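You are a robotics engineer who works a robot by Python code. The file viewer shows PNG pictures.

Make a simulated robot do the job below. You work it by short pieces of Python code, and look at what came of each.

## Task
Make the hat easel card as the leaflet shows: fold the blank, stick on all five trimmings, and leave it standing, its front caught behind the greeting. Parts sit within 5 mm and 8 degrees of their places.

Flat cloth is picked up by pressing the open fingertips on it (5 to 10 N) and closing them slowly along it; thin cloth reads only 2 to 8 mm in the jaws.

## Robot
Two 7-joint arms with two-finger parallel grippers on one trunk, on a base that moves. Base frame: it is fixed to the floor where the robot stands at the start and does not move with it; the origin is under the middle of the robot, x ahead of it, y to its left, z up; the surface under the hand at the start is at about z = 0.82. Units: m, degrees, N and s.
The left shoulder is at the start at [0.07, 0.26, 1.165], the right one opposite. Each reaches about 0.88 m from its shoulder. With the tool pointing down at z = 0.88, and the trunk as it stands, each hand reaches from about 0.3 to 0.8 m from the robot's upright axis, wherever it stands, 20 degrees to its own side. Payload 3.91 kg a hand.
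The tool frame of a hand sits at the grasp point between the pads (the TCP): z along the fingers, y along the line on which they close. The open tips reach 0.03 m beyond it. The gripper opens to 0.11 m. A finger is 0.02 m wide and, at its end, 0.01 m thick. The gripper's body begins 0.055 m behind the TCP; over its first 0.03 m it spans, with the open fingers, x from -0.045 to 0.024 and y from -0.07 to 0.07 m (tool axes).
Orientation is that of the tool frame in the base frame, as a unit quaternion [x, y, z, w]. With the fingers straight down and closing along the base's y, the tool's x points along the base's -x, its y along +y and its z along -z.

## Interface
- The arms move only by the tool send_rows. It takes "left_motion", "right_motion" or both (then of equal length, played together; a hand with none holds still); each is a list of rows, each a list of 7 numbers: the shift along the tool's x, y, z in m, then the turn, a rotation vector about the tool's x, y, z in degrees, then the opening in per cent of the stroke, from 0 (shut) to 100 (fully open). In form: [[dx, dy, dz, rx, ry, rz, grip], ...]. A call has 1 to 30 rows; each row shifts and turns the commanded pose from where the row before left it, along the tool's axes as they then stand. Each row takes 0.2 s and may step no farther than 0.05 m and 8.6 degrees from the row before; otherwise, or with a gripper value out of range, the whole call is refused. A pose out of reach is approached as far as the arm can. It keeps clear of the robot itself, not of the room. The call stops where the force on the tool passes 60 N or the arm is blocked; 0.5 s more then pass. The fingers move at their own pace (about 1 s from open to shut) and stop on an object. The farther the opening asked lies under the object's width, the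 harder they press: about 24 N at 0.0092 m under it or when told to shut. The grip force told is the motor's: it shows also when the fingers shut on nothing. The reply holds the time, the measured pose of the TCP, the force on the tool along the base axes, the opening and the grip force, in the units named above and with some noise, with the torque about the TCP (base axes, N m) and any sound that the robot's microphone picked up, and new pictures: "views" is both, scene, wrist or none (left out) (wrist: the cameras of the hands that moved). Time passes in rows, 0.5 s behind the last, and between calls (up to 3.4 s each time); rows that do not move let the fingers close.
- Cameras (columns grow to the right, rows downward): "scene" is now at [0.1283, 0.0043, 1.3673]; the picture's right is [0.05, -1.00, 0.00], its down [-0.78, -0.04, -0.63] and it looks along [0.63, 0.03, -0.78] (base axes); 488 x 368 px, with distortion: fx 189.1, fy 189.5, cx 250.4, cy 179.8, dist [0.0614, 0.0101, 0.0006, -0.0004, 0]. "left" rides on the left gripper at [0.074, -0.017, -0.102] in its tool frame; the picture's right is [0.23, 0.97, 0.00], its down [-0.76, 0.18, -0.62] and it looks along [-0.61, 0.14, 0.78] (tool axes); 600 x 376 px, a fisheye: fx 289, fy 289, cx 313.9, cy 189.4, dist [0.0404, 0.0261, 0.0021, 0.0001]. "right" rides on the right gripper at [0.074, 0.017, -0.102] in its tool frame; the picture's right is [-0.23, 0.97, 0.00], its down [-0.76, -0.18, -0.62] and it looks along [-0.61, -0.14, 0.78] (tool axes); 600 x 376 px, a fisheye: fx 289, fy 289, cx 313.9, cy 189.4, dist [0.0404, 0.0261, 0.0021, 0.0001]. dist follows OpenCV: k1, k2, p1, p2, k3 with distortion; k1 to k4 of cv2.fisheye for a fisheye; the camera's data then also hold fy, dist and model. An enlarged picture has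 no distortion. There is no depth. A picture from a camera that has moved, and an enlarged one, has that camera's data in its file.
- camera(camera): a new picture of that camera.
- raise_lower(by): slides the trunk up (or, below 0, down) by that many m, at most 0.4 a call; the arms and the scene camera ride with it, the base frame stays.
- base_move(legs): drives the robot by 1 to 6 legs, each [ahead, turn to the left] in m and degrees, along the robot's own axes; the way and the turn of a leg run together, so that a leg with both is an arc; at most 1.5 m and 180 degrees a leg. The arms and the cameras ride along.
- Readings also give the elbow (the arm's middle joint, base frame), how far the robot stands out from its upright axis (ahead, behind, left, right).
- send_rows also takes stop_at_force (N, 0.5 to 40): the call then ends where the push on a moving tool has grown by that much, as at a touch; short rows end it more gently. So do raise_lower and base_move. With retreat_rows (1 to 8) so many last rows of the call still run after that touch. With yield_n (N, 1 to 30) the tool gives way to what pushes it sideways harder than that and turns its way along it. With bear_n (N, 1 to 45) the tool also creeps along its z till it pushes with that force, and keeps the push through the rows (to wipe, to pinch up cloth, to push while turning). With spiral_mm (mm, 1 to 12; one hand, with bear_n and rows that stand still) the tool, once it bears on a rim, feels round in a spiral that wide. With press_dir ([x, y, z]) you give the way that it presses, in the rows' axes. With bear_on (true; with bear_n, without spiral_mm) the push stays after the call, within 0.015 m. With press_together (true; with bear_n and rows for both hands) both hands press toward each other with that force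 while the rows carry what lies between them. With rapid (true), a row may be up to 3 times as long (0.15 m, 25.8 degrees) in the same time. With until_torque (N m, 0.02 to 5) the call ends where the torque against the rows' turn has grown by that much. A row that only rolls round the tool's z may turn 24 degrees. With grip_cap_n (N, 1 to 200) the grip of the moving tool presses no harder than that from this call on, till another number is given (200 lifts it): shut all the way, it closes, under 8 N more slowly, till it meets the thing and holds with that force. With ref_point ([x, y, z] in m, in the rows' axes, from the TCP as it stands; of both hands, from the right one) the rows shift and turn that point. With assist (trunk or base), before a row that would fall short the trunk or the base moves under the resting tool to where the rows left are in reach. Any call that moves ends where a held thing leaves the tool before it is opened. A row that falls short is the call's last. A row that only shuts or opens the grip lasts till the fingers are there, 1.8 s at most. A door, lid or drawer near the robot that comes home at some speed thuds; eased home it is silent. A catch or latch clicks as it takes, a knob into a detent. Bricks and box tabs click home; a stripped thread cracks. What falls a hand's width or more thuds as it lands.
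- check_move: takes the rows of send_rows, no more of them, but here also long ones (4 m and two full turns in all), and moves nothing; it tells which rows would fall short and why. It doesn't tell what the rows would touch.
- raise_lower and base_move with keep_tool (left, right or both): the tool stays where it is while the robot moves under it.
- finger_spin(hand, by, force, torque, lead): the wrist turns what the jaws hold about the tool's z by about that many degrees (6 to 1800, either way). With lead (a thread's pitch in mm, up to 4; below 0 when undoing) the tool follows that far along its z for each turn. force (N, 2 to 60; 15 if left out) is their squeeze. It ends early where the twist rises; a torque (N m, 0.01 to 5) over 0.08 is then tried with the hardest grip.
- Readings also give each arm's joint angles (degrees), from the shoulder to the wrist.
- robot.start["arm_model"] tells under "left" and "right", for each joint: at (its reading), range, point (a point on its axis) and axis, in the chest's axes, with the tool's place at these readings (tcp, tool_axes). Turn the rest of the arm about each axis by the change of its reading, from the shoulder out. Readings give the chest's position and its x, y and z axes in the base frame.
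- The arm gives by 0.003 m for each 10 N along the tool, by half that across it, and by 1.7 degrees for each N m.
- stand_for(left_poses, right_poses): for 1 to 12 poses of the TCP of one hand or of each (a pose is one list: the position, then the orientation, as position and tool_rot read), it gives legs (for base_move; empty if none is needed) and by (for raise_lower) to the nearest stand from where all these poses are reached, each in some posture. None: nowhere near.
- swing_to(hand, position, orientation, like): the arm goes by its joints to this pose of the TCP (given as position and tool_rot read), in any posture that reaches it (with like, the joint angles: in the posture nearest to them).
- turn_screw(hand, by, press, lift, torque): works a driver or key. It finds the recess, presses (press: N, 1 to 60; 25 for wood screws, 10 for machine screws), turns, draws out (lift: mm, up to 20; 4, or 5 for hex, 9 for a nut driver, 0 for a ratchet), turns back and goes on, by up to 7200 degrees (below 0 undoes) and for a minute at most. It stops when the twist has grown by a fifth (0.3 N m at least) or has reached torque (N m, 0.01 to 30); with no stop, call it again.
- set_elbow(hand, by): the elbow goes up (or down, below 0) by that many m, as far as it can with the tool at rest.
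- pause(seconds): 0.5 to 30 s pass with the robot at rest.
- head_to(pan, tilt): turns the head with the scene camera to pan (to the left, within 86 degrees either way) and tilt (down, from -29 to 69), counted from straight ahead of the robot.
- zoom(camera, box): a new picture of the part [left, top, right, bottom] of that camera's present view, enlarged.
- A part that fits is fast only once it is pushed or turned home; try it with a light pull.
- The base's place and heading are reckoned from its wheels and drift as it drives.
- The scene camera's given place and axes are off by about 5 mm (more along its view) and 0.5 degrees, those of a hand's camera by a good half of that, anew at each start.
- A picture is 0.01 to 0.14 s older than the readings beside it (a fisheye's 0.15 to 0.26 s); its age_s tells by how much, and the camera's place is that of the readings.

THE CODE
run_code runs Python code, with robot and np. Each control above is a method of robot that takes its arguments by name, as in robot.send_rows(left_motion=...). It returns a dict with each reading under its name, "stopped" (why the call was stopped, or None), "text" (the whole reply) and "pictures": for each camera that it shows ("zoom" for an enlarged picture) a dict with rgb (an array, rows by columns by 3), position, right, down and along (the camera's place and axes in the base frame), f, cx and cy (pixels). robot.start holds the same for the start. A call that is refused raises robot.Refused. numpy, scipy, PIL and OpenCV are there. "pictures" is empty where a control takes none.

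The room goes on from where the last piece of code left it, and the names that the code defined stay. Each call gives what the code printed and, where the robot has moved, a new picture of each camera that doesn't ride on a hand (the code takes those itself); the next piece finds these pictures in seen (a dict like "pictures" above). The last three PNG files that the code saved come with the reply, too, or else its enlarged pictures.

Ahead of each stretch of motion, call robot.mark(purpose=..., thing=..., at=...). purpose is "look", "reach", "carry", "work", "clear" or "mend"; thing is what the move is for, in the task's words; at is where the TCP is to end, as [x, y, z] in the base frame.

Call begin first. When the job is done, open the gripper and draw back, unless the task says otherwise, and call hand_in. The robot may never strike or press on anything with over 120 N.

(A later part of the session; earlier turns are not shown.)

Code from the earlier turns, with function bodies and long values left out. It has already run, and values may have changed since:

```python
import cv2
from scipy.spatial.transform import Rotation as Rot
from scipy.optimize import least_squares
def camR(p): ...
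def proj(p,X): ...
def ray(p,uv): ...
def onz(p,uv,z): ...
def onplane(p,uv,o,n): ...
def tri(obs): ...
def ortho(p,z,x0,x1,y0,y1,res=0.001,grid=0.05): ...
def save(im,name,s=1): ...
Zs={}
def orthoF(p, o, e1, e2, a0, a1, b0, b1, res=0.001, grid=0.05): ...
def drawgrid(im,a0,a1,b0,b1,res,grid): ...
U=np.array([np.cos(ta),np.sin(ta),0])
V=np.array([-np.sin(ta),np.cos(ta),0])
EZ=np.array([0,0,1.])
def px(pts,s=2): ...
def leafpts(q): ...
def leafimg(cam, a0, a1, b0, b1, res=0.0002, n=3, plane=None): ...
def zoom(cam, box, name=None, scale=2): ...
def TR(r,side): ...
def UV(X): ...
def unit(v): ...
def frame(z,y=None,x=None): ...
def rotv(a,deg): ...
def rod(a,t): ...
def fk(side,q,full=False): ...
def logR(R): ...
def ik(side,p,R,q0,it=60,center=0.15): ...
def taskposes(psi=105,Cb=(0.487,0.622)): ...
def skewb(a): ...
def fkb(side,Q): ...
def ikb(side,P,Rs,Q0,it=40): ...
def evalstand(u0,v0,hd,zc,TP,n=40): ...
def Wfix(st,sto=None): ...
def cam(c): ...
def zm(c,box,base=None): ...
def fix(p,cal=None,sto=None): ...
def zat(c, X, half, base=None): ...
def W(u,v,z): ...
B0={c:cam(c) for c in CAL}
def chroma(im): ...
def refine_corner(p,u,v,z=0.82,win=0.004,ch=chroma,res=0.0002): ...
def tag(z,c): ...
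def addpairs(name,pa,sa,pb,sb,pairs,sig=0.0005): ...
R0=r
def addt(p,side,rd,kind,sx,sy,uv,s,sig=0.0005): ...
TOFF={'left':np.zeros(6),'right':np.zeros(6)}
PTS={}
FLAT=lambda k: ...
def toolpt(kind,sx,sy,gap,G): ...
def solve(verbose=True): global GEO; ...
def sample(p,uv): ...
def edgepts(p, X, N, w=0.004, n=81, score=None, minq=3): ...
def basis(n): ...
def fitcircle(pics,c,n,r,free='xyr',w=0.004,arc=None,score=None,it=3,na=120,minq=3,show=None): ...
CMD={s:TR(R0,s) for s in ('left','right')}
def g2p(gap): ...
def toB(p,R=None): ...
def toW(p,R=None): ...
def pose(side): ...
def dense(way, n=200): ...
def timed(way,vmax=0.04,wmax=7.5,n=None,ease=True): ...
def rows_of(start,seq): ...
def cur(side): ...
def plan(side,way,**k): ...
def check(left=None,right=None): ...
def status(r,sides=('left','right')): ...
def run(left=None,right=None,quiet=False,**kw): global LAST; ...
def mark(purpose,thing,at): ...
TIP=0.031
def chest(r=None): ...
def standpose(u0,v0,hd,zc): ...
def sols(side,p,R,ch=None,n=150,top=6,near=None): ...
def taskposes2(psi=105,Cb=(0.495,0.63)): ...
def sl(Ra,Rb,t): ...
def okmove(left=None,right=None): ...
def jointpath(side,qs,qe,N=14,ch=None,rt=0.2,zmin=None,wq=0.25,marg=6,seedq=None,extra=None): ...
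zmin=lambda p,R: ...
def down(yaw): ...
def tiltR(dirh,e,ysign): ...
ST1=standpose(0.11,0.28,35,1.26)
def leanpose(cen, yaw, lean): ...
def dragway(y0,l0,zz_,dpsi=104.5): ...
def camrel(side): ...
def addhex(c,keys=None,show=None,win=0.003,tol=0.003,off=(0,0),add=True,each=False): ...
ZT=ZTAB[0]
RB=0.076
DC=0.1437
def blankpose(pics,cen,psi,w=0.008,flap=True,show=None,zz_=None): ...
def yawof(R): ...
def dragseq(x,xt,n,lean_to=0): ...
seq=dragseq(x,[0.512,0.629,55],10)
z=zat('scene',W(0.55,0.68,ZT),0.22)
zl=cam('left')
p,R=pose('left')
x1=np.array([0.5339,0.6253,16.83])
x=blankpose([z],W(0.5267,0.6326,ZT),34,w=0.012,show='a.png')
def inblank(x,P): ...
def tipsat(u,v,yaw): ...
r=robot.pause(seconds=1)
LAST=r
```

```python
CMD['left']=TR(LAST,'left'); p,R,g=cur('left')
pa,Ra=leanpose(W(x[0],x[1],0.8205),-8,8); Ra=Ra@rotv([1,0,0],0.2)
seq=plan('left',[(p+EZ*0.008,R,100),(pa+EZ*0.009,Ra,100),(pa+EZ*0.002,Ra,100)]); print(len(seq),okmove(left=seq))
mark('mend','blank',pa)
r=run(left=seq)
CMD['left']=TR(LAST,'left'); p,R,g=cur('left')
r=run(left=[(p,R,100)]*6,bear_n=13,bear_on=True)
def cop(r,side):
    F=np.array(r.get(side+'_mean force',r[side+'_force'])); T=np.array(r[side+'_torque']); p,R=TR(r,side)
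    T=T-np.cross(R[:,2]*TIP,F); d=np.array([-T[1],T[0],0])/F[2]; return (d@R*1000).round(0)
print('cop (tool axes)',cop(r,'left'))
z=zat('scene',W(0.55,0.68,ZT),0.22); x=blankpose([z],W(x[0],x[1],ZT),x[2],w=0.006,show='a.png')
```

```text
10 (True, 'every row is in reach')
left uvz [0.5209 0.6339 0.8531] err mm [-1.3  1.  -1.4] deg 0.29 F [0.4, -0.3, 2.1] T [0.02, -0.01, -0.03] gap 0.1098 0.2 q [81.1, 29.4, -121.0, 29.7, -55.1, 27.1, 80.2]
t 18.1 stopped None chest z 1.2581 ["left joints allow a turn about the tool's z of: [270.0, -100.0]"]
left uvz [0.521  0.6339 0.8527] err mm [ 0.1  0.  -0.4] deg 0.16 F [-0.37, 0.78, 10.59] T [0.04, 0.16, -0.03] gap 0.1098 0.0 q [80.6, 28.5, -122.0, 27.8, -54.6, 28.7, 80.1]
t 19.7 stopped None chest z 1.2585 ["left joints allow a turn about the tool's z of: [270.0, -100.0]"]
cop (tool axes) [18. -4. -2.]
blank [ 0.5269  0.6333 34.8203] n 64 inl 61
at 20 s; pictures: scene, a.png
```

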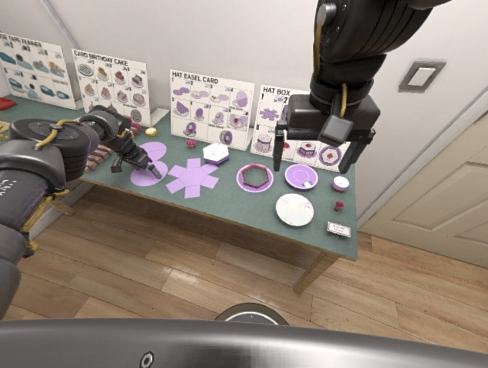

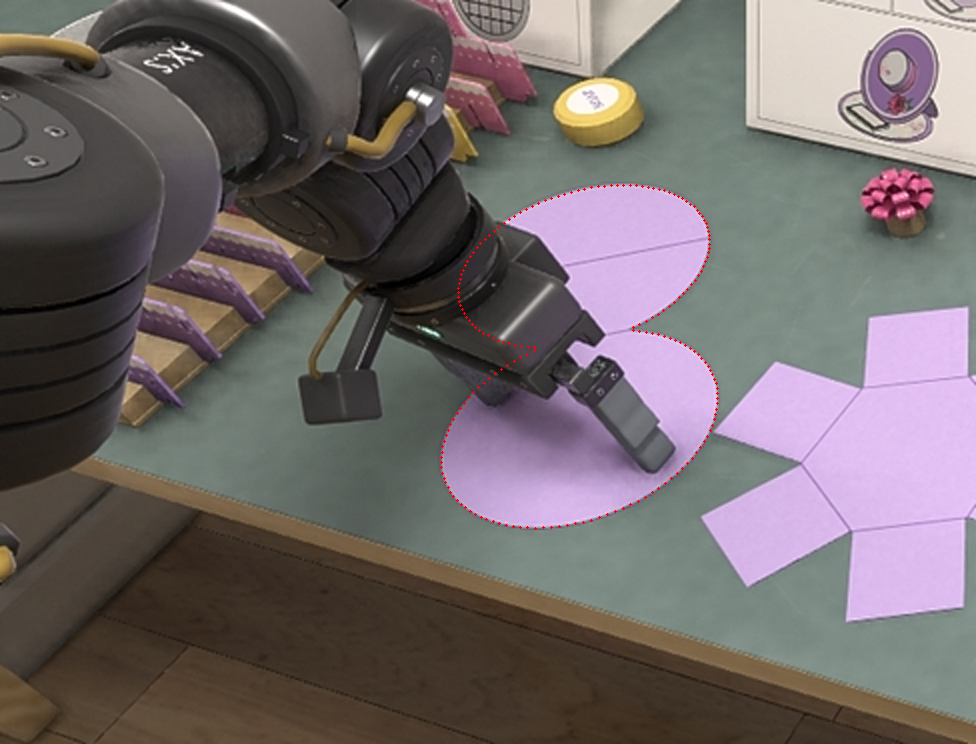

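```python
def dragseq(x,xt,n,dlean=0,drx=0):
    p,R=pose('left'); C=W(x[0],x[1],0); way=[]; piv=p+R@[0.0097,0,TIP]
    for t_ in np.linspace(0,1,7)[1:]:
        xx=x+(np.array(xt)-x)*t_; Rz=rotv(EZ,xx[2]-x[2]); Rl=rotv(R[:,1],dlean*t_)@R@rotv([1,0,0],drx*min(1,t_*3))
        pl=piv-Rl@[0.0097,0,TIP]
        way.append((W(xx[0],xx[1],0)+Rz@(pl-C),Rz@Rl,100))
    return timed([(p,R,100)]+way,n=n)
CMD['left']=TR(LAST,'left')
seq=dragseq(x,[0.505,0.630,72],10,dlean=5,drx=0.1); print(np.degrees(np.arccos(-seq[-1][1][2,2])))
if np.degrees(np.arccos(-seq[-1][1][2,2]))>8: seq=dragseq(x,[0.505,0.630,72],10,dlean=-5,drx=0.1)
print(okmove(left=seq))
mark('work','blank',seq[-1][0])
r=run(left=seq,bear_n=13,bear_on=True); print('cop (tool axes)',cop(r,'left'))
z=zat('scene',W(0.53,0.68,ZT),0.22); zl=cam('left')
p,R=pose('left'); print('hand yaw',np.degrees(np.arctan2(-R[:,1]@U,R[:,1]@V)),UV(p+R[:,2]*TIP))
x=blankpose([z,zl],W(0.508,0.63,ZT),66,w=0.025,show='a.png'); save(zl['rgb'],'b.png',2)
```

```text
2.8300418171813364
(True, 'every row is in reach')
left uvz [0.5036 0.6269 0.8517] err mm [ 0.9 -1.6 -0.4] deg 0.76 F [0.1, 0.8, 13.7] T [-0.13, 0.03, -0.36] gap 0.1098 0.1 q [78.3, 25.4, -111.7, 19.7, -67.1, 20.2, 105.4]
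t 22.0 stopped None chest z 1.2575 ["left joints allow a turn about the tool's z of: [310.0, -70.0]"]
cop (tool axes) [  7. -10.  -0.]
hand yaw 28.76645351292917 [0.5049 0.6277 0.8207]
blank [ 0.5121  0.6321 64.049 ] n 103 inl 56
at 22 s; pictures: scene, a.png, b.png
```

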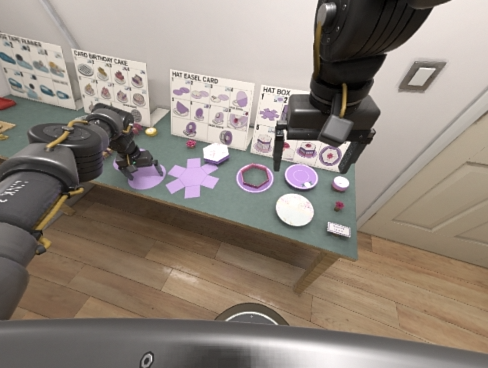

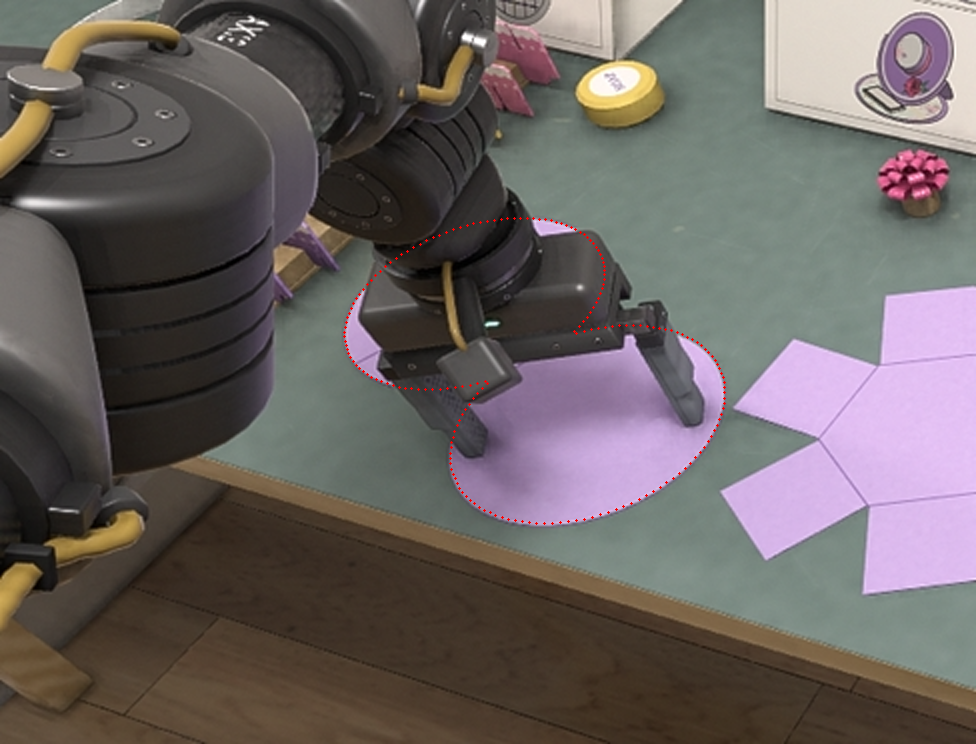

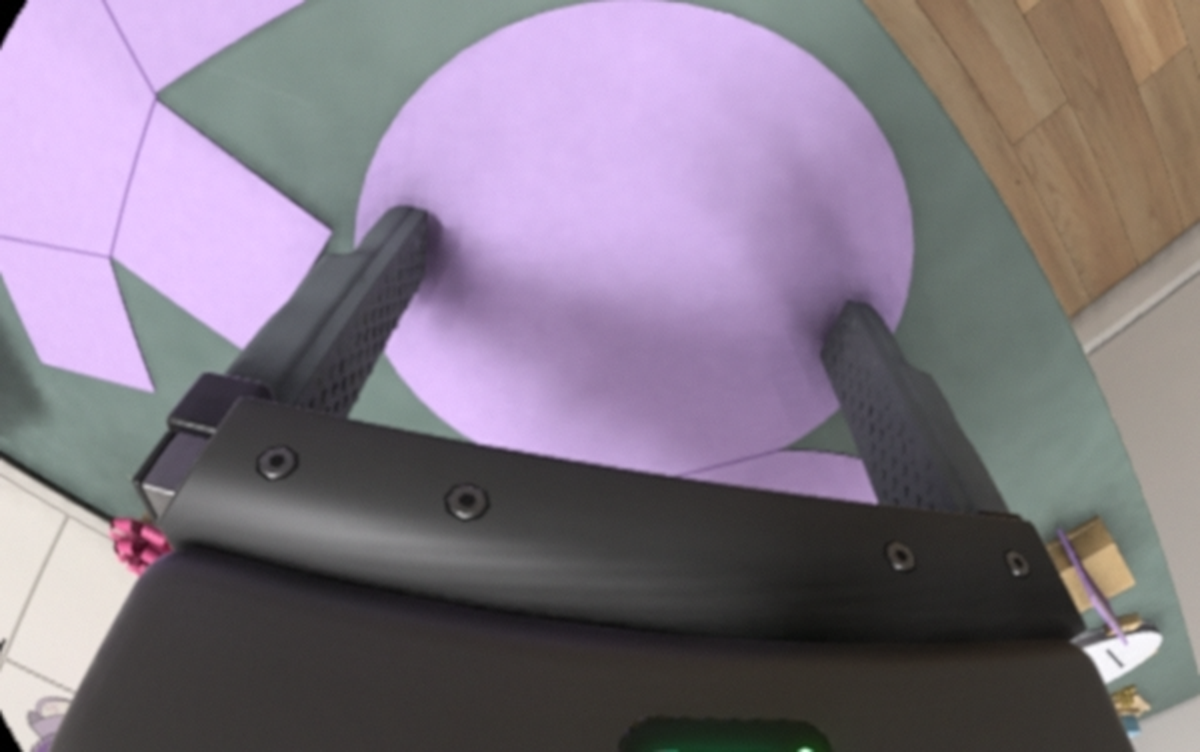

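```python
CMD['left']=TR(LAST,'left')
seq=dragseq(x,[0.493,0.627,108],11,dlean=2.5,drx=0.3); print(np.degrees(np.arccos(-seq[-1][1][2,2])),okmove(left=seq))
mark('work','blank',seq[-1][0])
r=run(left=seq,bear_n=13,bear_on=True); print('cop (tool axes)',cop(r,'left'))
z=zat('scene',W(0.50,0.68,ZT),0.22); zl=cam('left')
p,R=pose('left'); print('hand yaw',np.degrees(np.arctan2(-R[:,1]@U,R[:,1]@V)),UV(p+R[:,2]*TIP))
x=blankpose([z,zl],W(0.496,0.628,ZT),103,w=0.025,show='a.png'); save(zl['rgb'],'b.png',2)
```

```text
0.3427076535785545 (True, 'every row is in reach')
left uvz [0.4909 0.6212 0.8521] err mm [0.8 2.3 0.8] deg 0.12 F [1.5, 2.0, 13.5] T [0.16, 0.18, -0.29] gap 0.1096 0.0 q [76.4, 21.3, -106.5, 7.9, -73.6, 18.9, 139.5]
t 24.7 stopped None chest z 1.2575 ["left joints allow a turn about the tool's z of: [350.0, -30.0]"]
cop (tool axes) [ 3. 18. -0.]
hand yaw 72.7094255993056 [0.491  0.6213 0.8211]
blank [  0.4945   0.6247 103.    ] n 79 inl 59
at 25 s; pictures: scene, a.png, b.png
```

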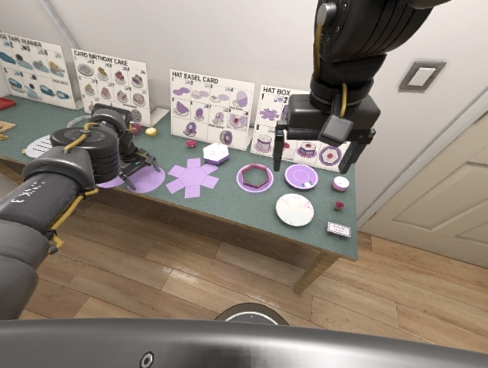

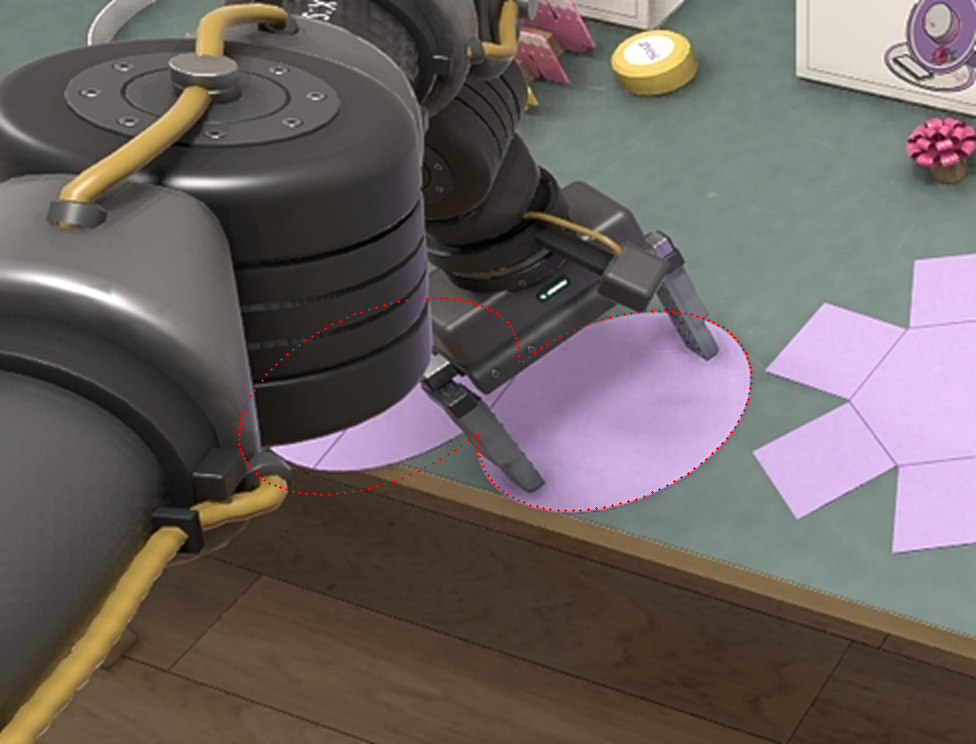

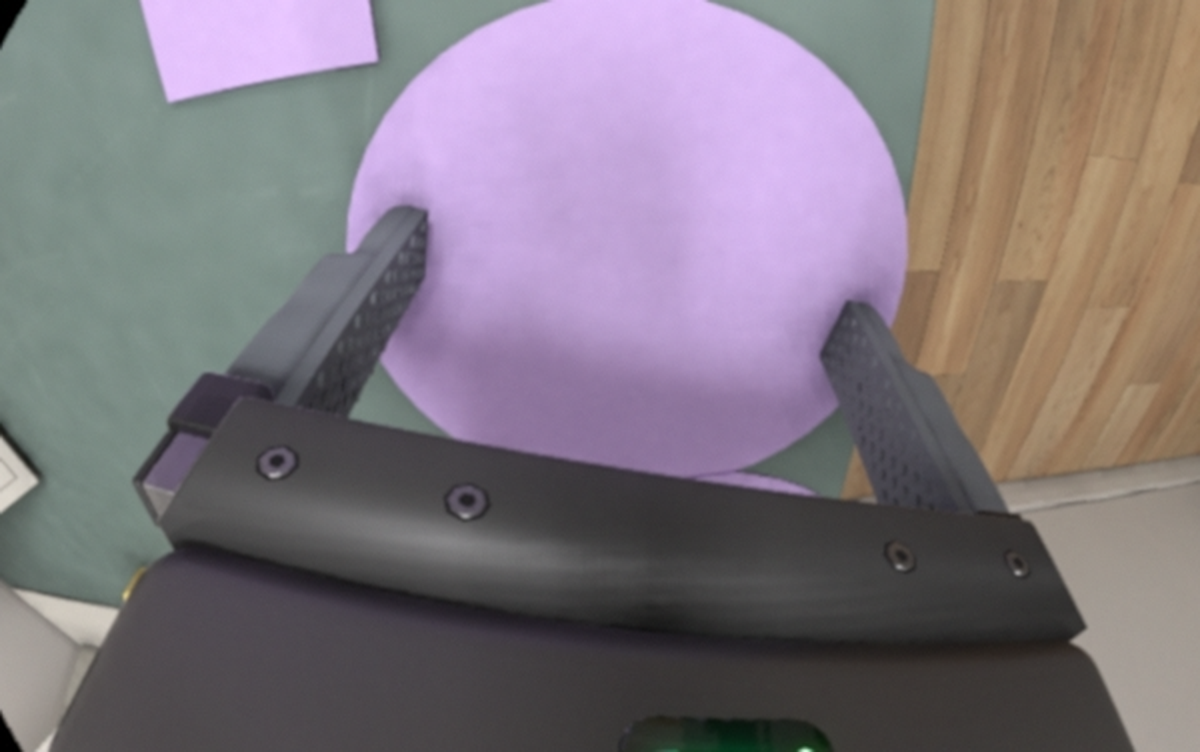

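```python
x=blankpose([z],W(0.4945,0.6247,ZT),94,w=0.012)
CMD['left']=TR(LAST,'left')
seq=dragseq(x,[0.4935,0.627,x[2]+(104-x[2])/0.8],5,dlean=0,drx=-0.2); print(okmove(left=seq))
mark('work','blank',seq[-1][0])
r=run(left=seq,bear_n=13,bear_on=True); print('cop (tool axes)',cop(r,'left'))
z=zat('scene',W(0.50,0.68,ZT),0.22)
x=blankpose([z],W(0.495,0.627,ZT),103,w=0.012,show='a.png')
```

```text
blank [ 0.4932  0.6241 96.1577] n 31 inl 30
(True, 'every row is in reach')
left uvz [0.4924 0.6227 0.852 ] err mm [ 0.3 -1.1 -0.1] deg 0.19 F [0.6, -0.2, 11.9] T [0.04, 0.04, -0.25] gap 0.1096 0.0 q [77.2, 22.8, -110.3, 12.7, -71.8, 21.3, 153.6]
t 26.2 stopped None chest z 1.2574 ["left joints allow a turn about the tool's z of: [360.0, -10.0]"]
cop (tool axes) [-2.  6. -0.]
blank [  0.4947   0.6269 102.8431] n 31 inl 30
at 26 s; pictures: scene, a.png
```

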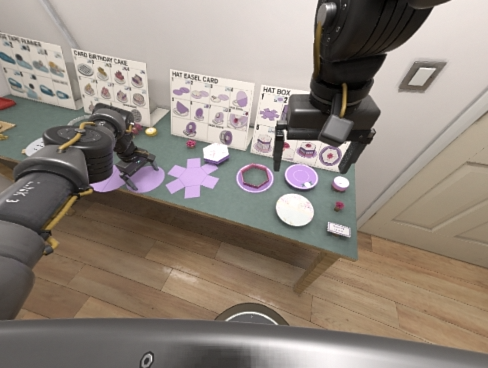

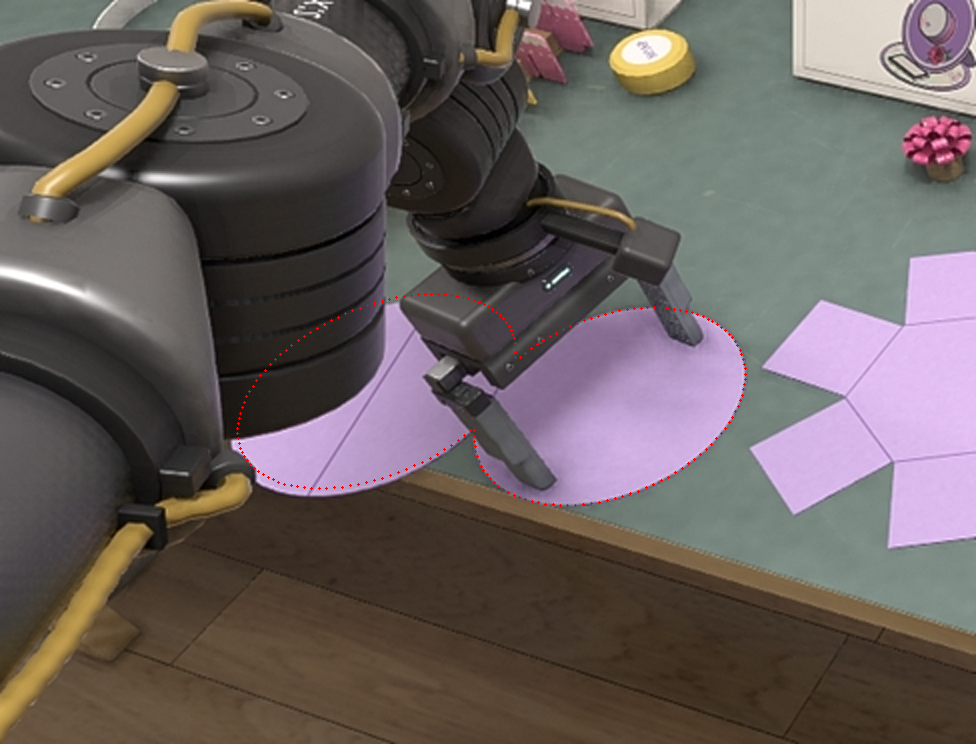

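```python
cl_,_,rl,q=fitcircle([Zs['liner'],Zs['Rliner']],W(0.519,-0.016,0.847),EZ,0.069,'xyzr'); print('liner',UV(cl_),rl,q)
G4=np.array([PTS['g%d'%i] for i in range(4)]); cg=G4.mean(0); d=UV(G4[1]-G4[0]+G4[2]-G4[3]); print('greet',UV(cg),np.degrees(np.arctan2(-d[0],d[1])),np.linalg.norm(G4[1]-G4[0]),np.linalg.norm(G4[2]-G4[1]),'table',ZT)
psi=105; a_=rotv(EZ,psi)@U; b_=np.cross(EZ,a_); Cb=W(0.495,0.627,ZT)
for yw in (0,-90,180,90):
    print('yaw',yw); sols('right',cg+EZ*0.03,down(yw),top=2); print('  put'); sols('right',Cb-a_*0.037+EZ*0.035,down(yw+psi),ST1,top=2)
```

```text
liner [ 0.5178 -0.016   0.8486] 0.06883328991282187 (240, 240, 0.06)
greet [ 0.4813 -0.1703  0.8532] -0.2735778082963975 0.06594558126050791 0.030136523715958215 table 0.8179368454742604
yaw 0
   [ 106.  -22.  146.  120.   39.   -8. -162.] margin 1.0 elbow [ 0.42 -0.14  0.08]
  put
   [  86.   -9. -118.   73.  -63.    4.  104.] margin 14.0 elbow [ 0.44 -0.17 -0.04]
   [  27.  -16.  -31.   82.    3. -113.  -38.] margin 2.0 elbow [ 0.26 -0.14 -0.31]
yaw -90
   [  97.   38. -127.  119.  -58.  -10.  -90.] margin 20.0 elbow [ 0.38 -0.48  0.02]
   [ 76.  44. -94. 117. -83. -15. -93.] margin 1.0 elbow [ 0.35 -0.5  -0.07]
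  put
   [  91.  -12. -127.   76.  -54.   10. -160.] margin 11.0 elbow [ 0.44 -0.16 -0.01]
   [  26.  -18.  -26.   81.   -8. -113.   59.] margin 2.0 elbow [ 0.25 -0.13 -0.31]
yaw 180
   [  95.   39. -125.  119.  -60.  -11.   -0.] margin 22.0 elbow [ 0.38 -0.48  0.01]
   [ 79.  44. -99. 118. -79. -14.  -3.] margin 5.0 elbow [ 0.36 -0.5  -0.06]
  put
   [  86.   -9. -117.   73.  -63.    4.  -76.] margin 14.0 elbow [ 0.44 -0.17 -0.04]
   [  98.  -18. -143.   79.  -36.   17.  -59.] margin 4.0 elbow [ 0.42 -0.13  0.03]
yaw 90
   [  93.   40. -121.  119.  -63.  -11.   89.] margin 21.0 elbow [ 0.38 -0.48  0.  ]
   [ 76.  44. -93. 117. -83. -15.  87.] margin 1.0 elbow [ 0.35 -0.5  -0.07]
  put
   [  83.   -8. -111.   71.  -69.   -1.   10.] margin 15.0 elbow [ 0.44 -0.18 -0.06]
   [  97.  -16. -139.   78.  -40.   16.   29.] margin 7.0 elbow [ 0.43 -0.13  0.02]
at 26 s; pictures: none, as the robot has not moved
```

```python
CMD['left']=TR(LAST,'left'); CMD['right']=TR(LAST,'right')
def pinchpose(E,dirh,e,d,ysign=-1):
    # mid-plane crosses the disc half way between its edge E and the tips; tips reach d past the edge
    R=tiltR(dirh,e,ysign); M=E+unit(dirh)*d/2/np.cos(np.radians(e)); return M+R[:,2]*(d/2-TIP),R
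EL=cl_+V*rl+EZ*0.001
pLp,RLp=pinchpose(EL,-V,32,0.012)
p,R,g=cur('left')
wl=[(p+EZ*0.035,R,100),(W(0.50,0.38,0.96),sl(R,RLp,0.5),55),(pLp-RLp[:,2]*0.07+EZ*0.015,RLp,g2p(0.02)),(pLp-RLp[:,2]*0.03,RLp,g2p(0.02))]
pr,Rr,g=cur('right'); pG=W(*UV(cg)[:2],0.8495+TIP)
wr=[(pr+(pG+EZ*0.035-pr)*t_,down(14.4-194.7*t_),100-20*t_) for t_ in (0.25,0.5,0.75,1)]
sr=plan('right',wr,wmax=8.4); sq=plan('left',wl,n=len(sr)); print(len(sr),len(plan('left',wl)))
print(okmove(left=sq,right=sr))
```

```text
25 18
(True, 'every row is in reach')
at 26 s; pictures: scene
```

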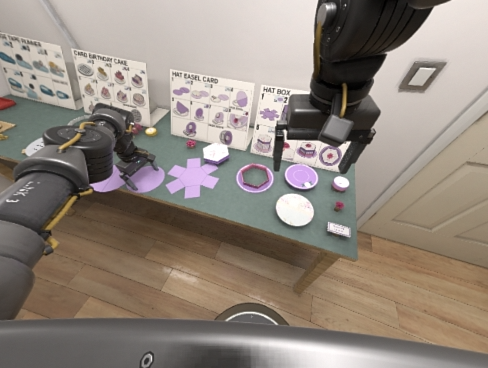

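```python
def boxpts(x0,x1,y0,y1,z0,z1,st=0.008):
    xs,ys,zs=[np.linspace(a,b,max(2,int(abs(b-a)/st)+1)) for a,b in ((x0,x1),(y0,y1),(z0,z1))]
    G=np.stack(np.meshgrid(xs,ys,zs,indexing='ij'),-1); m=np.ones(G.shape[:3],bool); m[1:-1,1:-1,1:-1]=False; return G[m]
def handpts(side,gap,parts=False):
    sy=-1 if side=='left' else 1; g=gap/2; D={}
    for s_,nm in ((1,'f+'),(-1,'f-')):
        D[nm]=np.vstack([boxpts(-.01,.01,s_*g,s_*(g+.0105),0.003,TIP,0.004),boxpts(-.01,.01,s_*g,s_*(g+.016),-.04,0.003,0.005),boxpts(-.012,.012,s_*g,s_*(g+.019),-.08,-.04)])
    D['body']=np.vstack([boxpts(-.028,.024,-.06,.06,-.075,-.055),boxpts(-.045,.026,-.063,.063,-.122,-.075),boxpts(-.07,-.02,-.03,.03,-.12,-.065)])
    an=np.linspace(0,2*np.pi,24,endpoint=False); D['wrist']=np.vstack([np.c_[0.055*np.cos(an),0.055*np.sin(an),0*an+z_] for z_ in np.arange(-.13,-.25,-.015)])
    D['cam']=boxpts(.058,.112,sy*.02-.025,sy*.02+.025,-.14,-.088)
    return D if parts else np.vstack(list(D.values()))
OBST={'ring':(0.645,0.177,0.072,0.03),'lid':(0.72,0.405,0.075,0.06),'bow':(0.74,0.54,0.028,0.055),'soap':(0.775,0.79,0.03,0.025),'liner':(0.518,-0.016,0.069,0.031),'brim':(0.688,-0.016,0.07,0.031),'crown':(0.684,-0.17,0.032,0.056),'rose':(0.57,-0.165,0.018,0.05),'greet':(0.481,-0.17,0.04,0.036)}
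def clearance(side,seq,skip=()):
    out={}
    for i,(p,R,g) in enumerate(seq):
        P=UV(p+handpts(side,g*0.0011)@R.T); d={}
        def bx(lo,hi): return np.linalg.norm(np.maximum(np.maximum(np.array(lo)-P,P-np.array(hi)),0),axis=1).min()
        d['table']=bx([0.413,-0.235,ZT-0.03],[1.1,2,ZT]); d['rack']=bx([0.445,0.85,ZT],[0.78,1.0,ZT+0.06])
        d['leaflet']=(((0.778-P[:,0])*0.866+(P[:,2]-ZT)*0.5)).min()
        for k,(u_,v_,r_,h_) in OBST.items(): d[k]=np.hypot(np.maximum(np.hypot(P[:,0]-u_,P[:,1]-v_)-r_,0),np.maximum(P[:,2]-ZT-h_,0)).min()
        for k in d:
            if k not in skip and (k not in out or d[k]<out[k][0]): out[k]=(d[k],i)
    return {k:(round(v[0]*1000),v[1]) for k,v in out.items() if v[0]<0.05}
from scipy.spatial import cKDTree
def handgap(sl_,sr_):
    n=max(len(sl_),len(sr_)); m=9
    for i in range(n):
        a=sl_[min(i,len(sl_)-1)]; b=sr_[min(i,len(sr_)-1)]
        m=min(m,cKDTree(a[0]+handpts('left',a[2]*.0011)@a[1].T).query(b[0]+handpts('right',b[2]*.0011)@b[1].T)[0].min())
    return round(m*1000)
cL,cR=clearance('left',sq),clearance('right',sr); print(cL,cR,handgap(sq,sr))
if min(v[0] for k,v in list(cL.items())+list(cR.items()) if v[1]>1)>10:
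    mark('reach','liner (patterned disc) and greeting',sq[-1][0])
    r=run(left=sq,right=sr)
    PL=cam('left'); PR=cam('right'); save(PL['rgb'],'a.png',2); save(PR['rgb'],'b.png',2)
    z=zat('scene',W(0.52,-0.03,0.85),0.2); save(z['rgb'],'c.png',2)
```

```text
{'table': (17, 0), 'ring': (20, 24), 'liner': (19, 24)} {'liner': (49, 24), 'greet': (31, 24)} 170
left uvz [0.5213 0.0931 0.8724] err mm [ 3.6 -0.2 -6.3] deg 0.83 F [-0.5, -0.3, -0.3] T [0.0, 0.01, -0.01] gap 0.0202 0.0 q [62.3, 15.3, -83.1, 68.0, -46.2, 24.5, 125.2]
right uvz [ 0.4827 -0.1695  0.9144] err mm [ 1.6  0.4 -1.1] deg 0.16 F [-0.8, 0.3, -0.8] T [-0.04, 0.03, -0.02] gap 0.0878 0.0 q [96.8, 41.4, -119.1, 121.6, -66.1, -8.0, 1.8]
t 32.1 stopped None chest z 1.2587 ["left joints allow a turn about the tool's z of: [340.0, -70.0]", "right joints allow a turn about the tool's z of: [170.0, -170.0]"]
at 32 s; pictures: scene, a.png, b.png, c.png
```

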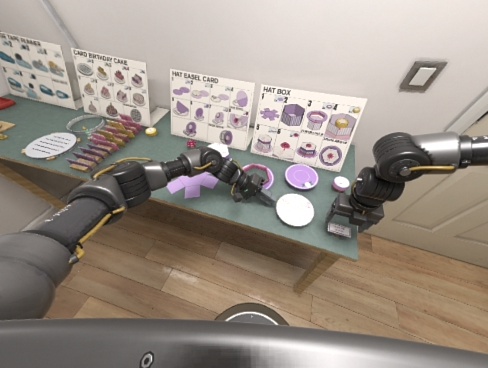

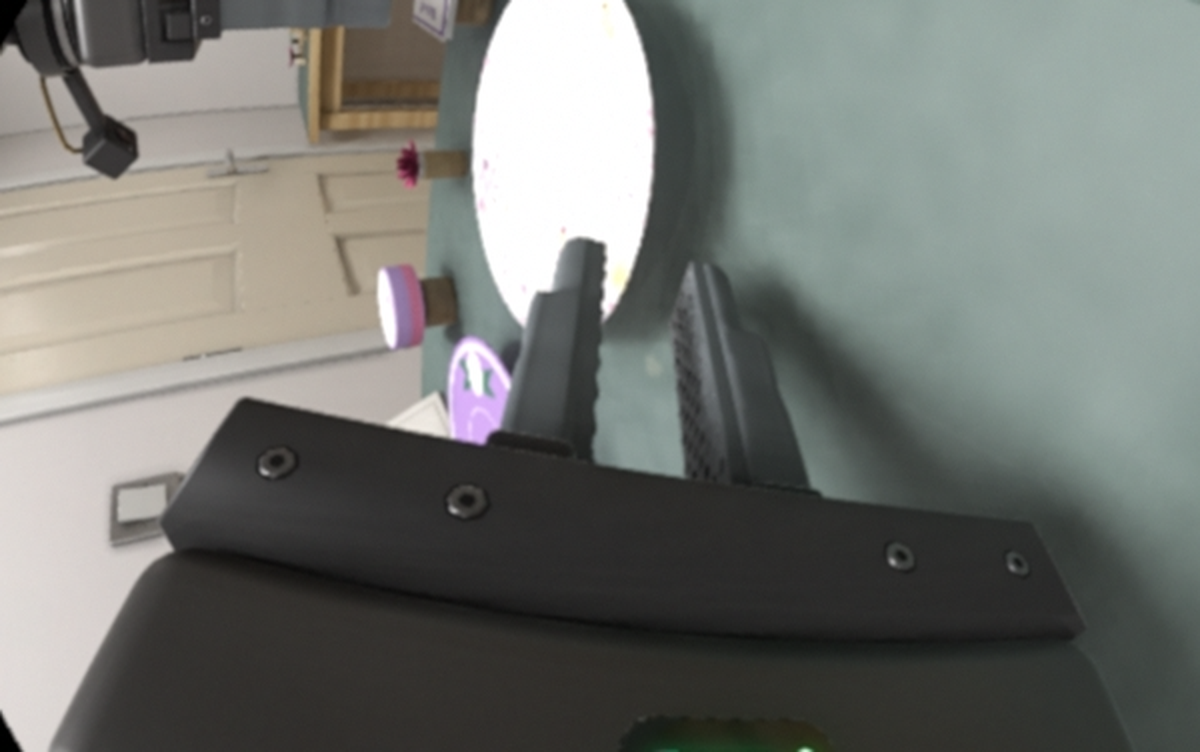

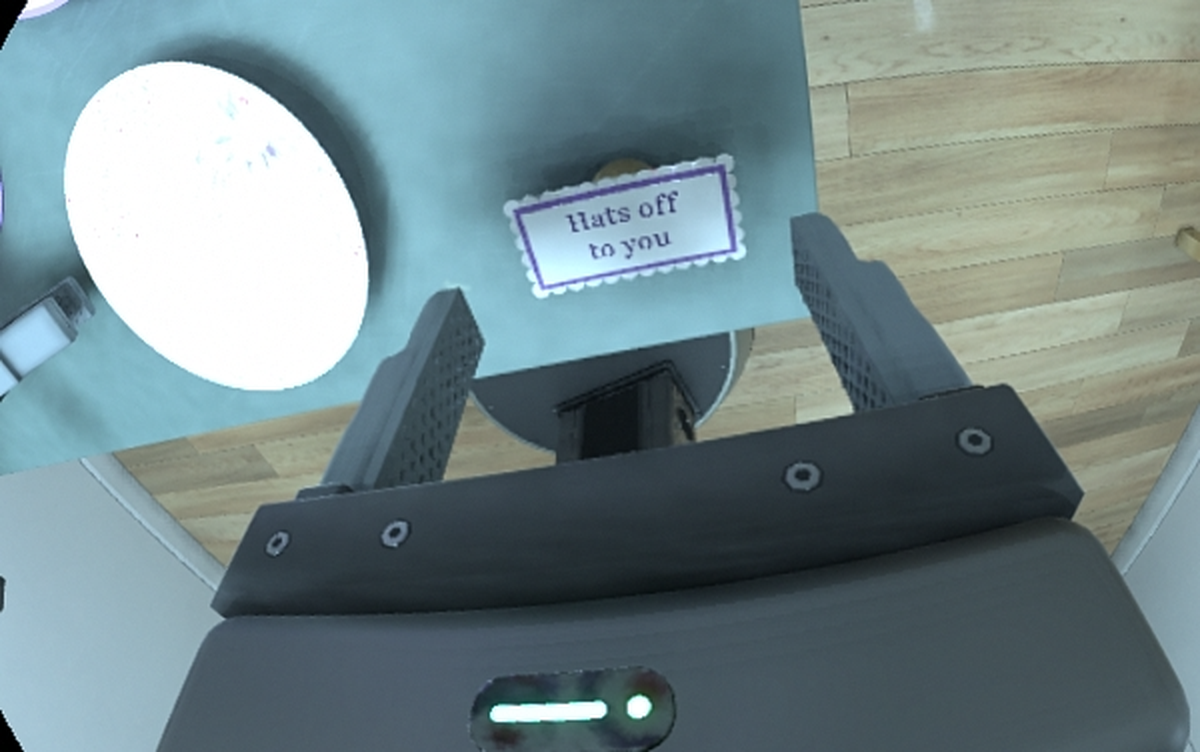

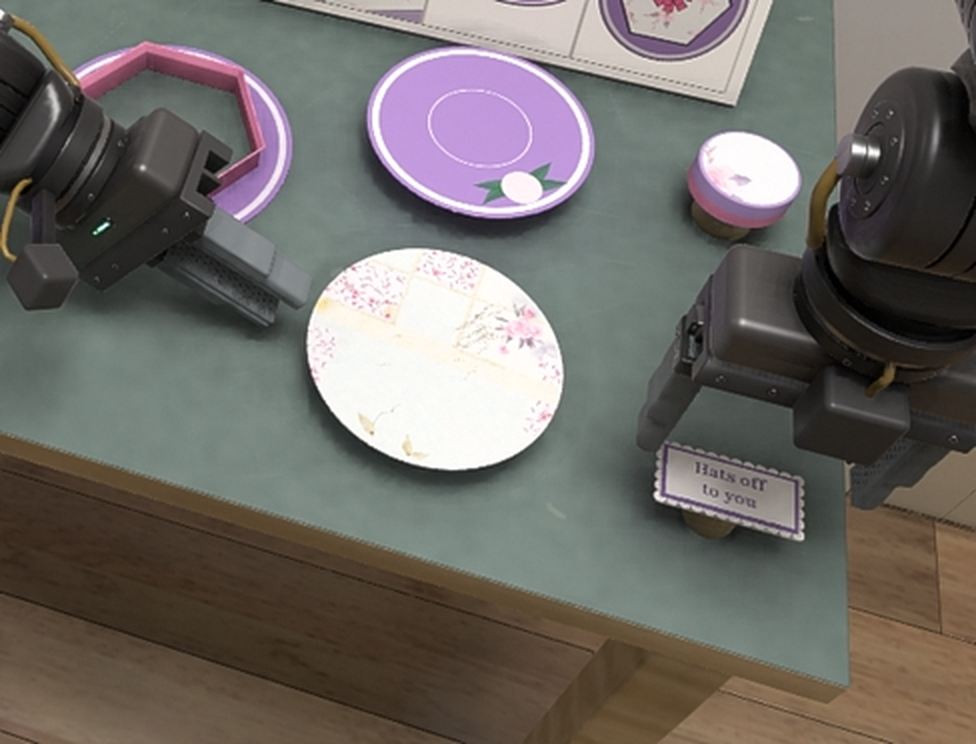

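```python
def camtool(side):
    f=fix(B0[side]); p,R=TR(R0,side); p=p+TOFF[side][:3]; R=R@Rot.from_rotvec(TOFF[side][3:]).as_matrix(); M=camR(f)
    return M@(p-f['position']),M@R
def toolfrom(pic):
    f=fix(pic); t,Q=camtool(pic['cam']); M=camR(f); return f['position']+M.T@t,M.T@Q
for s,pp in (('left',PL),('right',PR)):
    a,b=toolfrom(pp); p,R=pose(s); print(s,(UV(a-p)*1000).round(1),np.degrees(Rot.from_matrix(b@R.T).as_rotvec()).round(2))
zg=zat('right',cg,0.055,PR); save(zg['rgb'],'a.png',1.5)
zlL=zat('left',cl_,0.085,PL); zlR=zat('right',cl_,0.085,PR); zlS=zat('scene',cl_,0.09)
zside=zm('left',[170,0,270,190],PL); save(zside['rgb'],'b.png',2)
for nm,pp in (('L',[zlL]),('R',[zlR]),('S',[zlS]),('LR',[zlL,zlR]),('all',[zlL,zlR,zlS])):
    c_,_,r_,q=fitcircle(pp,cl_,EZ,0.069,'xyz' if len(pp)==1 else 'xyzr',w=0.005); print(nm,UV(c_),r_,q)
save(zlL['rgb'],'c.png',1.5)
```

```text
left [-0.3 -0.8 -0.1] [ 0.02  0.01 -0.01]
right [-0.5  1.5 -0.7] [-0.    0.09 -0.08]
L [ 0.5182 -0.0155  0.8491] 0.069 (104, 97, 0.15)
R [ 0.5201 -0.0136  0.8468] 0.069 (120, 118, 0.08)
S [ 0.5188 -0.016   0.8472] 0.069 (120, 120, 0.06)
LR [ 0.5187 -0.0161  0.8488] 0.06930496074349264 (223, 116, 0.46)
all [ 0.518  -0.0158  0.849 ] 0.06894944036982933 (336, 200, 0.37)
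at 32 s; pictures: a.png, b.png, c.png
```

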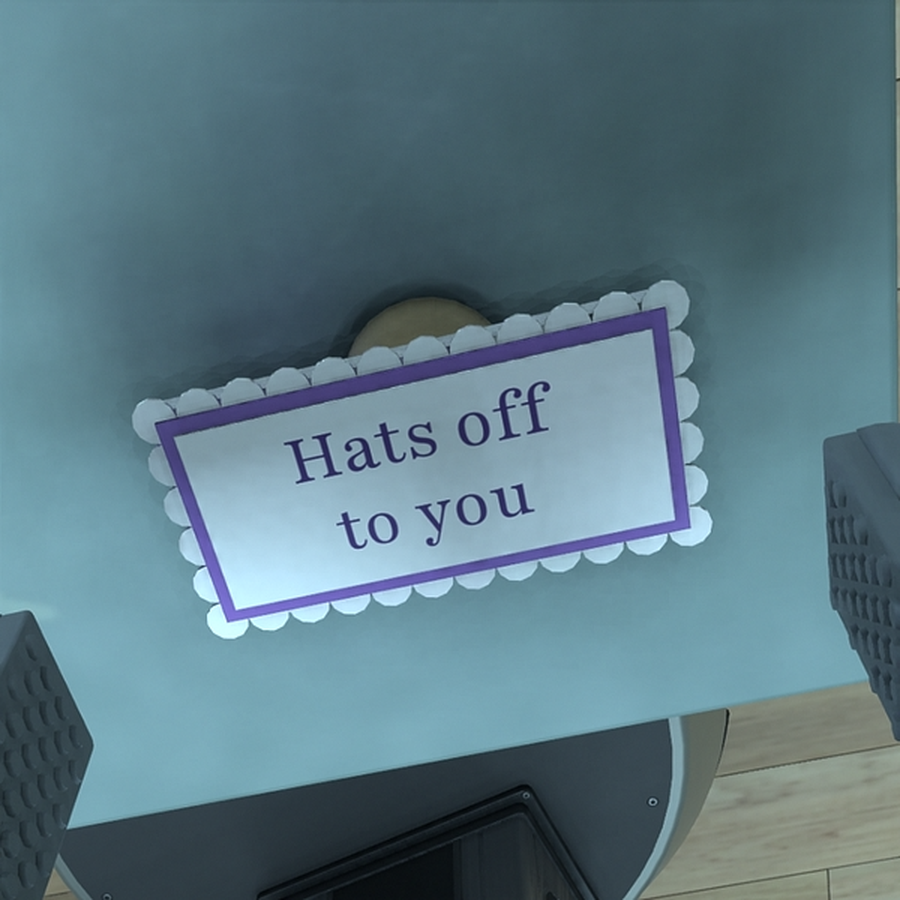

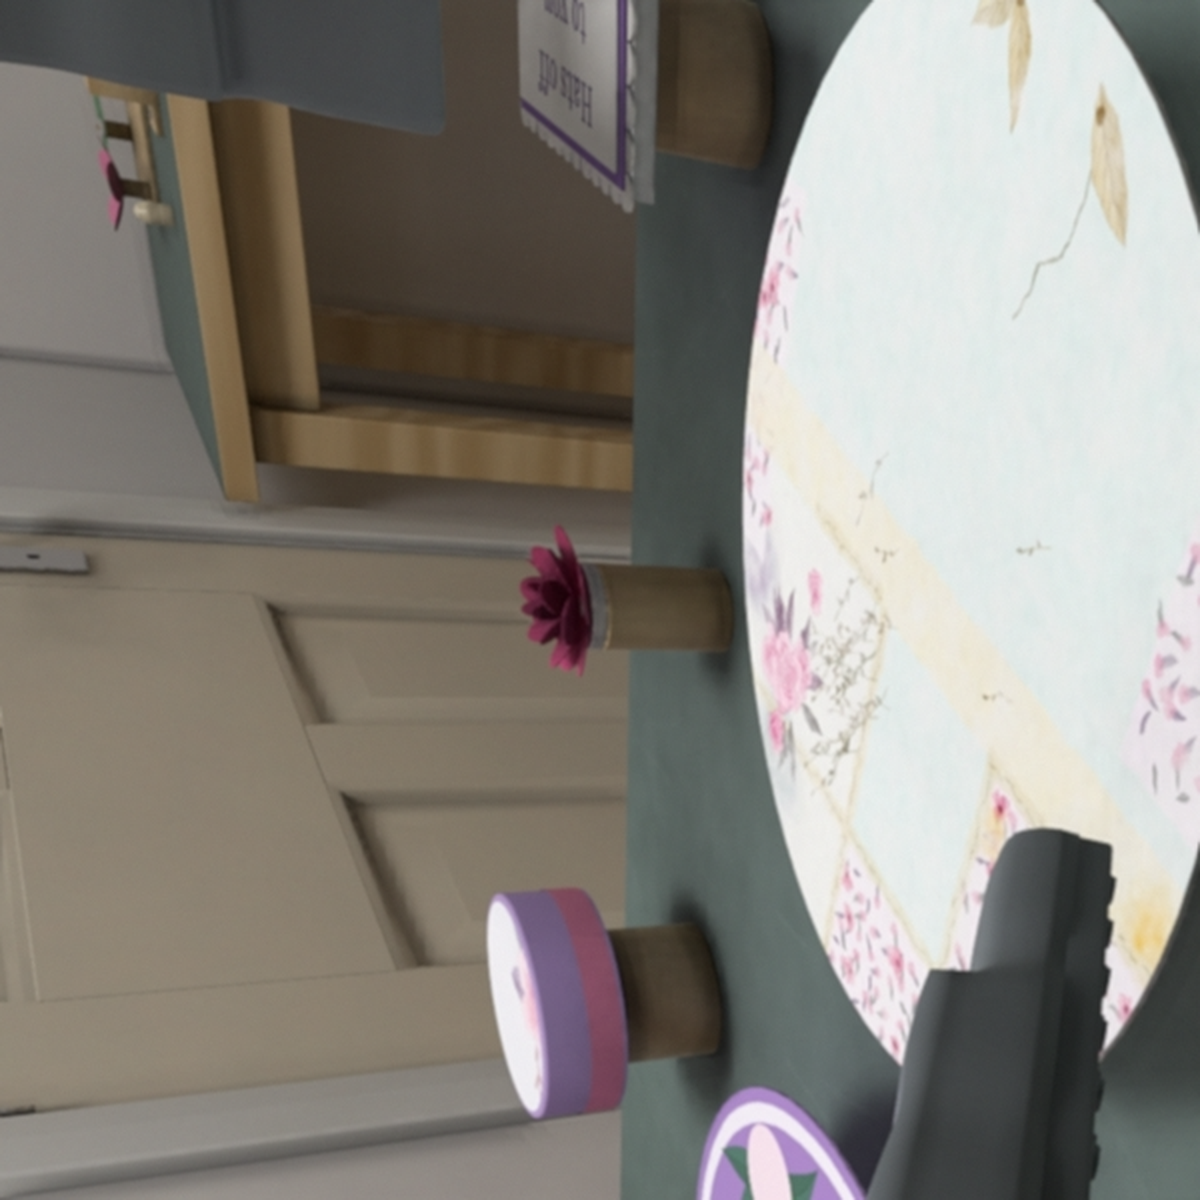

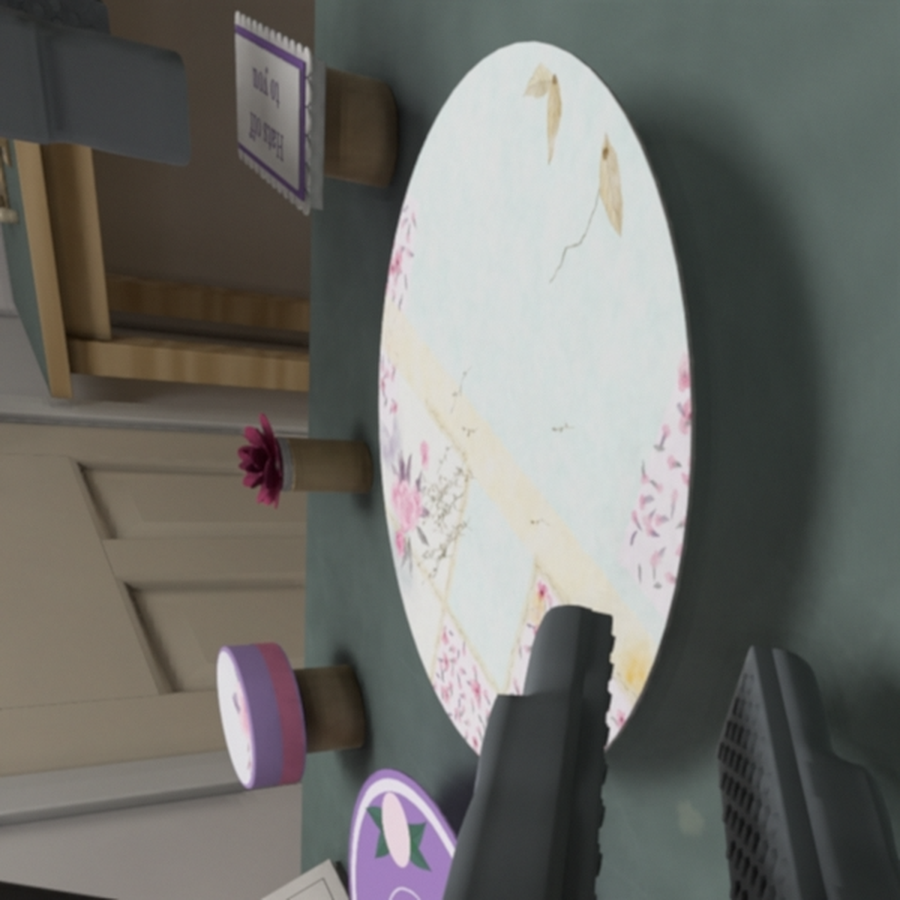

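```python
def rectfit(pic,uv,c0,yaw0,L=0.066,Wd=0.030,tilt=False):
    f=fix(pic); loc=np.array([[Wd/2,L/2,0],[Wd/2,-L/2,0],[-Wd/2,-L/2,0],[-Wd/2,L/2,0]])
    def m(x): 
        R=rotv(EZ,x[3]-14.4)@(Rot.from_rotvec([x[4],x[5],0]).as_matrix() if tilt else np.eye(3)); return x[:3]+loc@R.T
    s=least_squares(lambda x:(proj(f,m(x))-uv).ravel(),np.r_[c0,yaw0,[0,0] if tilt else []]); return s.x,np.abs(s.fun).max()
xg,e_=rectfit(zg,px([[155,423],[666,309],[690,528],[227,622]],1.5),cg,0); print(UV(xg[:3]),xg[3],e_)
a,b=toolfrom(PR); print('greeting top centre in tool',(xg[:3]-a)@b*1000, 'tool by cam',UV(a))
zg2=zat('left',cg,0.045,PL); save(zg2['rgb'],'a.png',1.5)
zr2=zat('left',W(0.57,-0.165,0.85),0.04,PL); zr3=zat('scene',W(0.57,-0.165,0.85),0.04)
zc2=zat('left',W(0.684,-0.17,0.85),0.055,PL); zc3=zat('scene',W(0.684,-0.17,0.86),0.055)
# side elevations on planes v = const, seen from the left hand camera
im1=orthoF(fix(zg2),V*-0.135,EZ,U,0.81,0.87,0.44,0.52,res=0.0002,grid=0.01)
im2=orthoF(fix(zr2),V*-0.165,EZ,U,0.81,0.87,0.535,0.615,res=0.0002,grid=0.01)
im3=orthoF(fix(zc2),V*-0.168,EZ,U,0.81,0.885,0.64,0.735,res=0.00025,grid=0.01)
save(np.hstack([im1[:299],im2[:299],im3[:299]]),'b.png')
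save(np.hstack([zr3['rgb'],zc3['rgb']]),'c.png',1.3)
```

```text
[ 0.4833 -0.1685  0.8512] -0.7581539597072467 0.32874738585093155
greeting top centre in tool [ 1.3168  0.4485 62.4742] tool by cam [ 0.4822 -0.168   0.9137]
at 32 s; pictures: a.png, b.png, c.png
```

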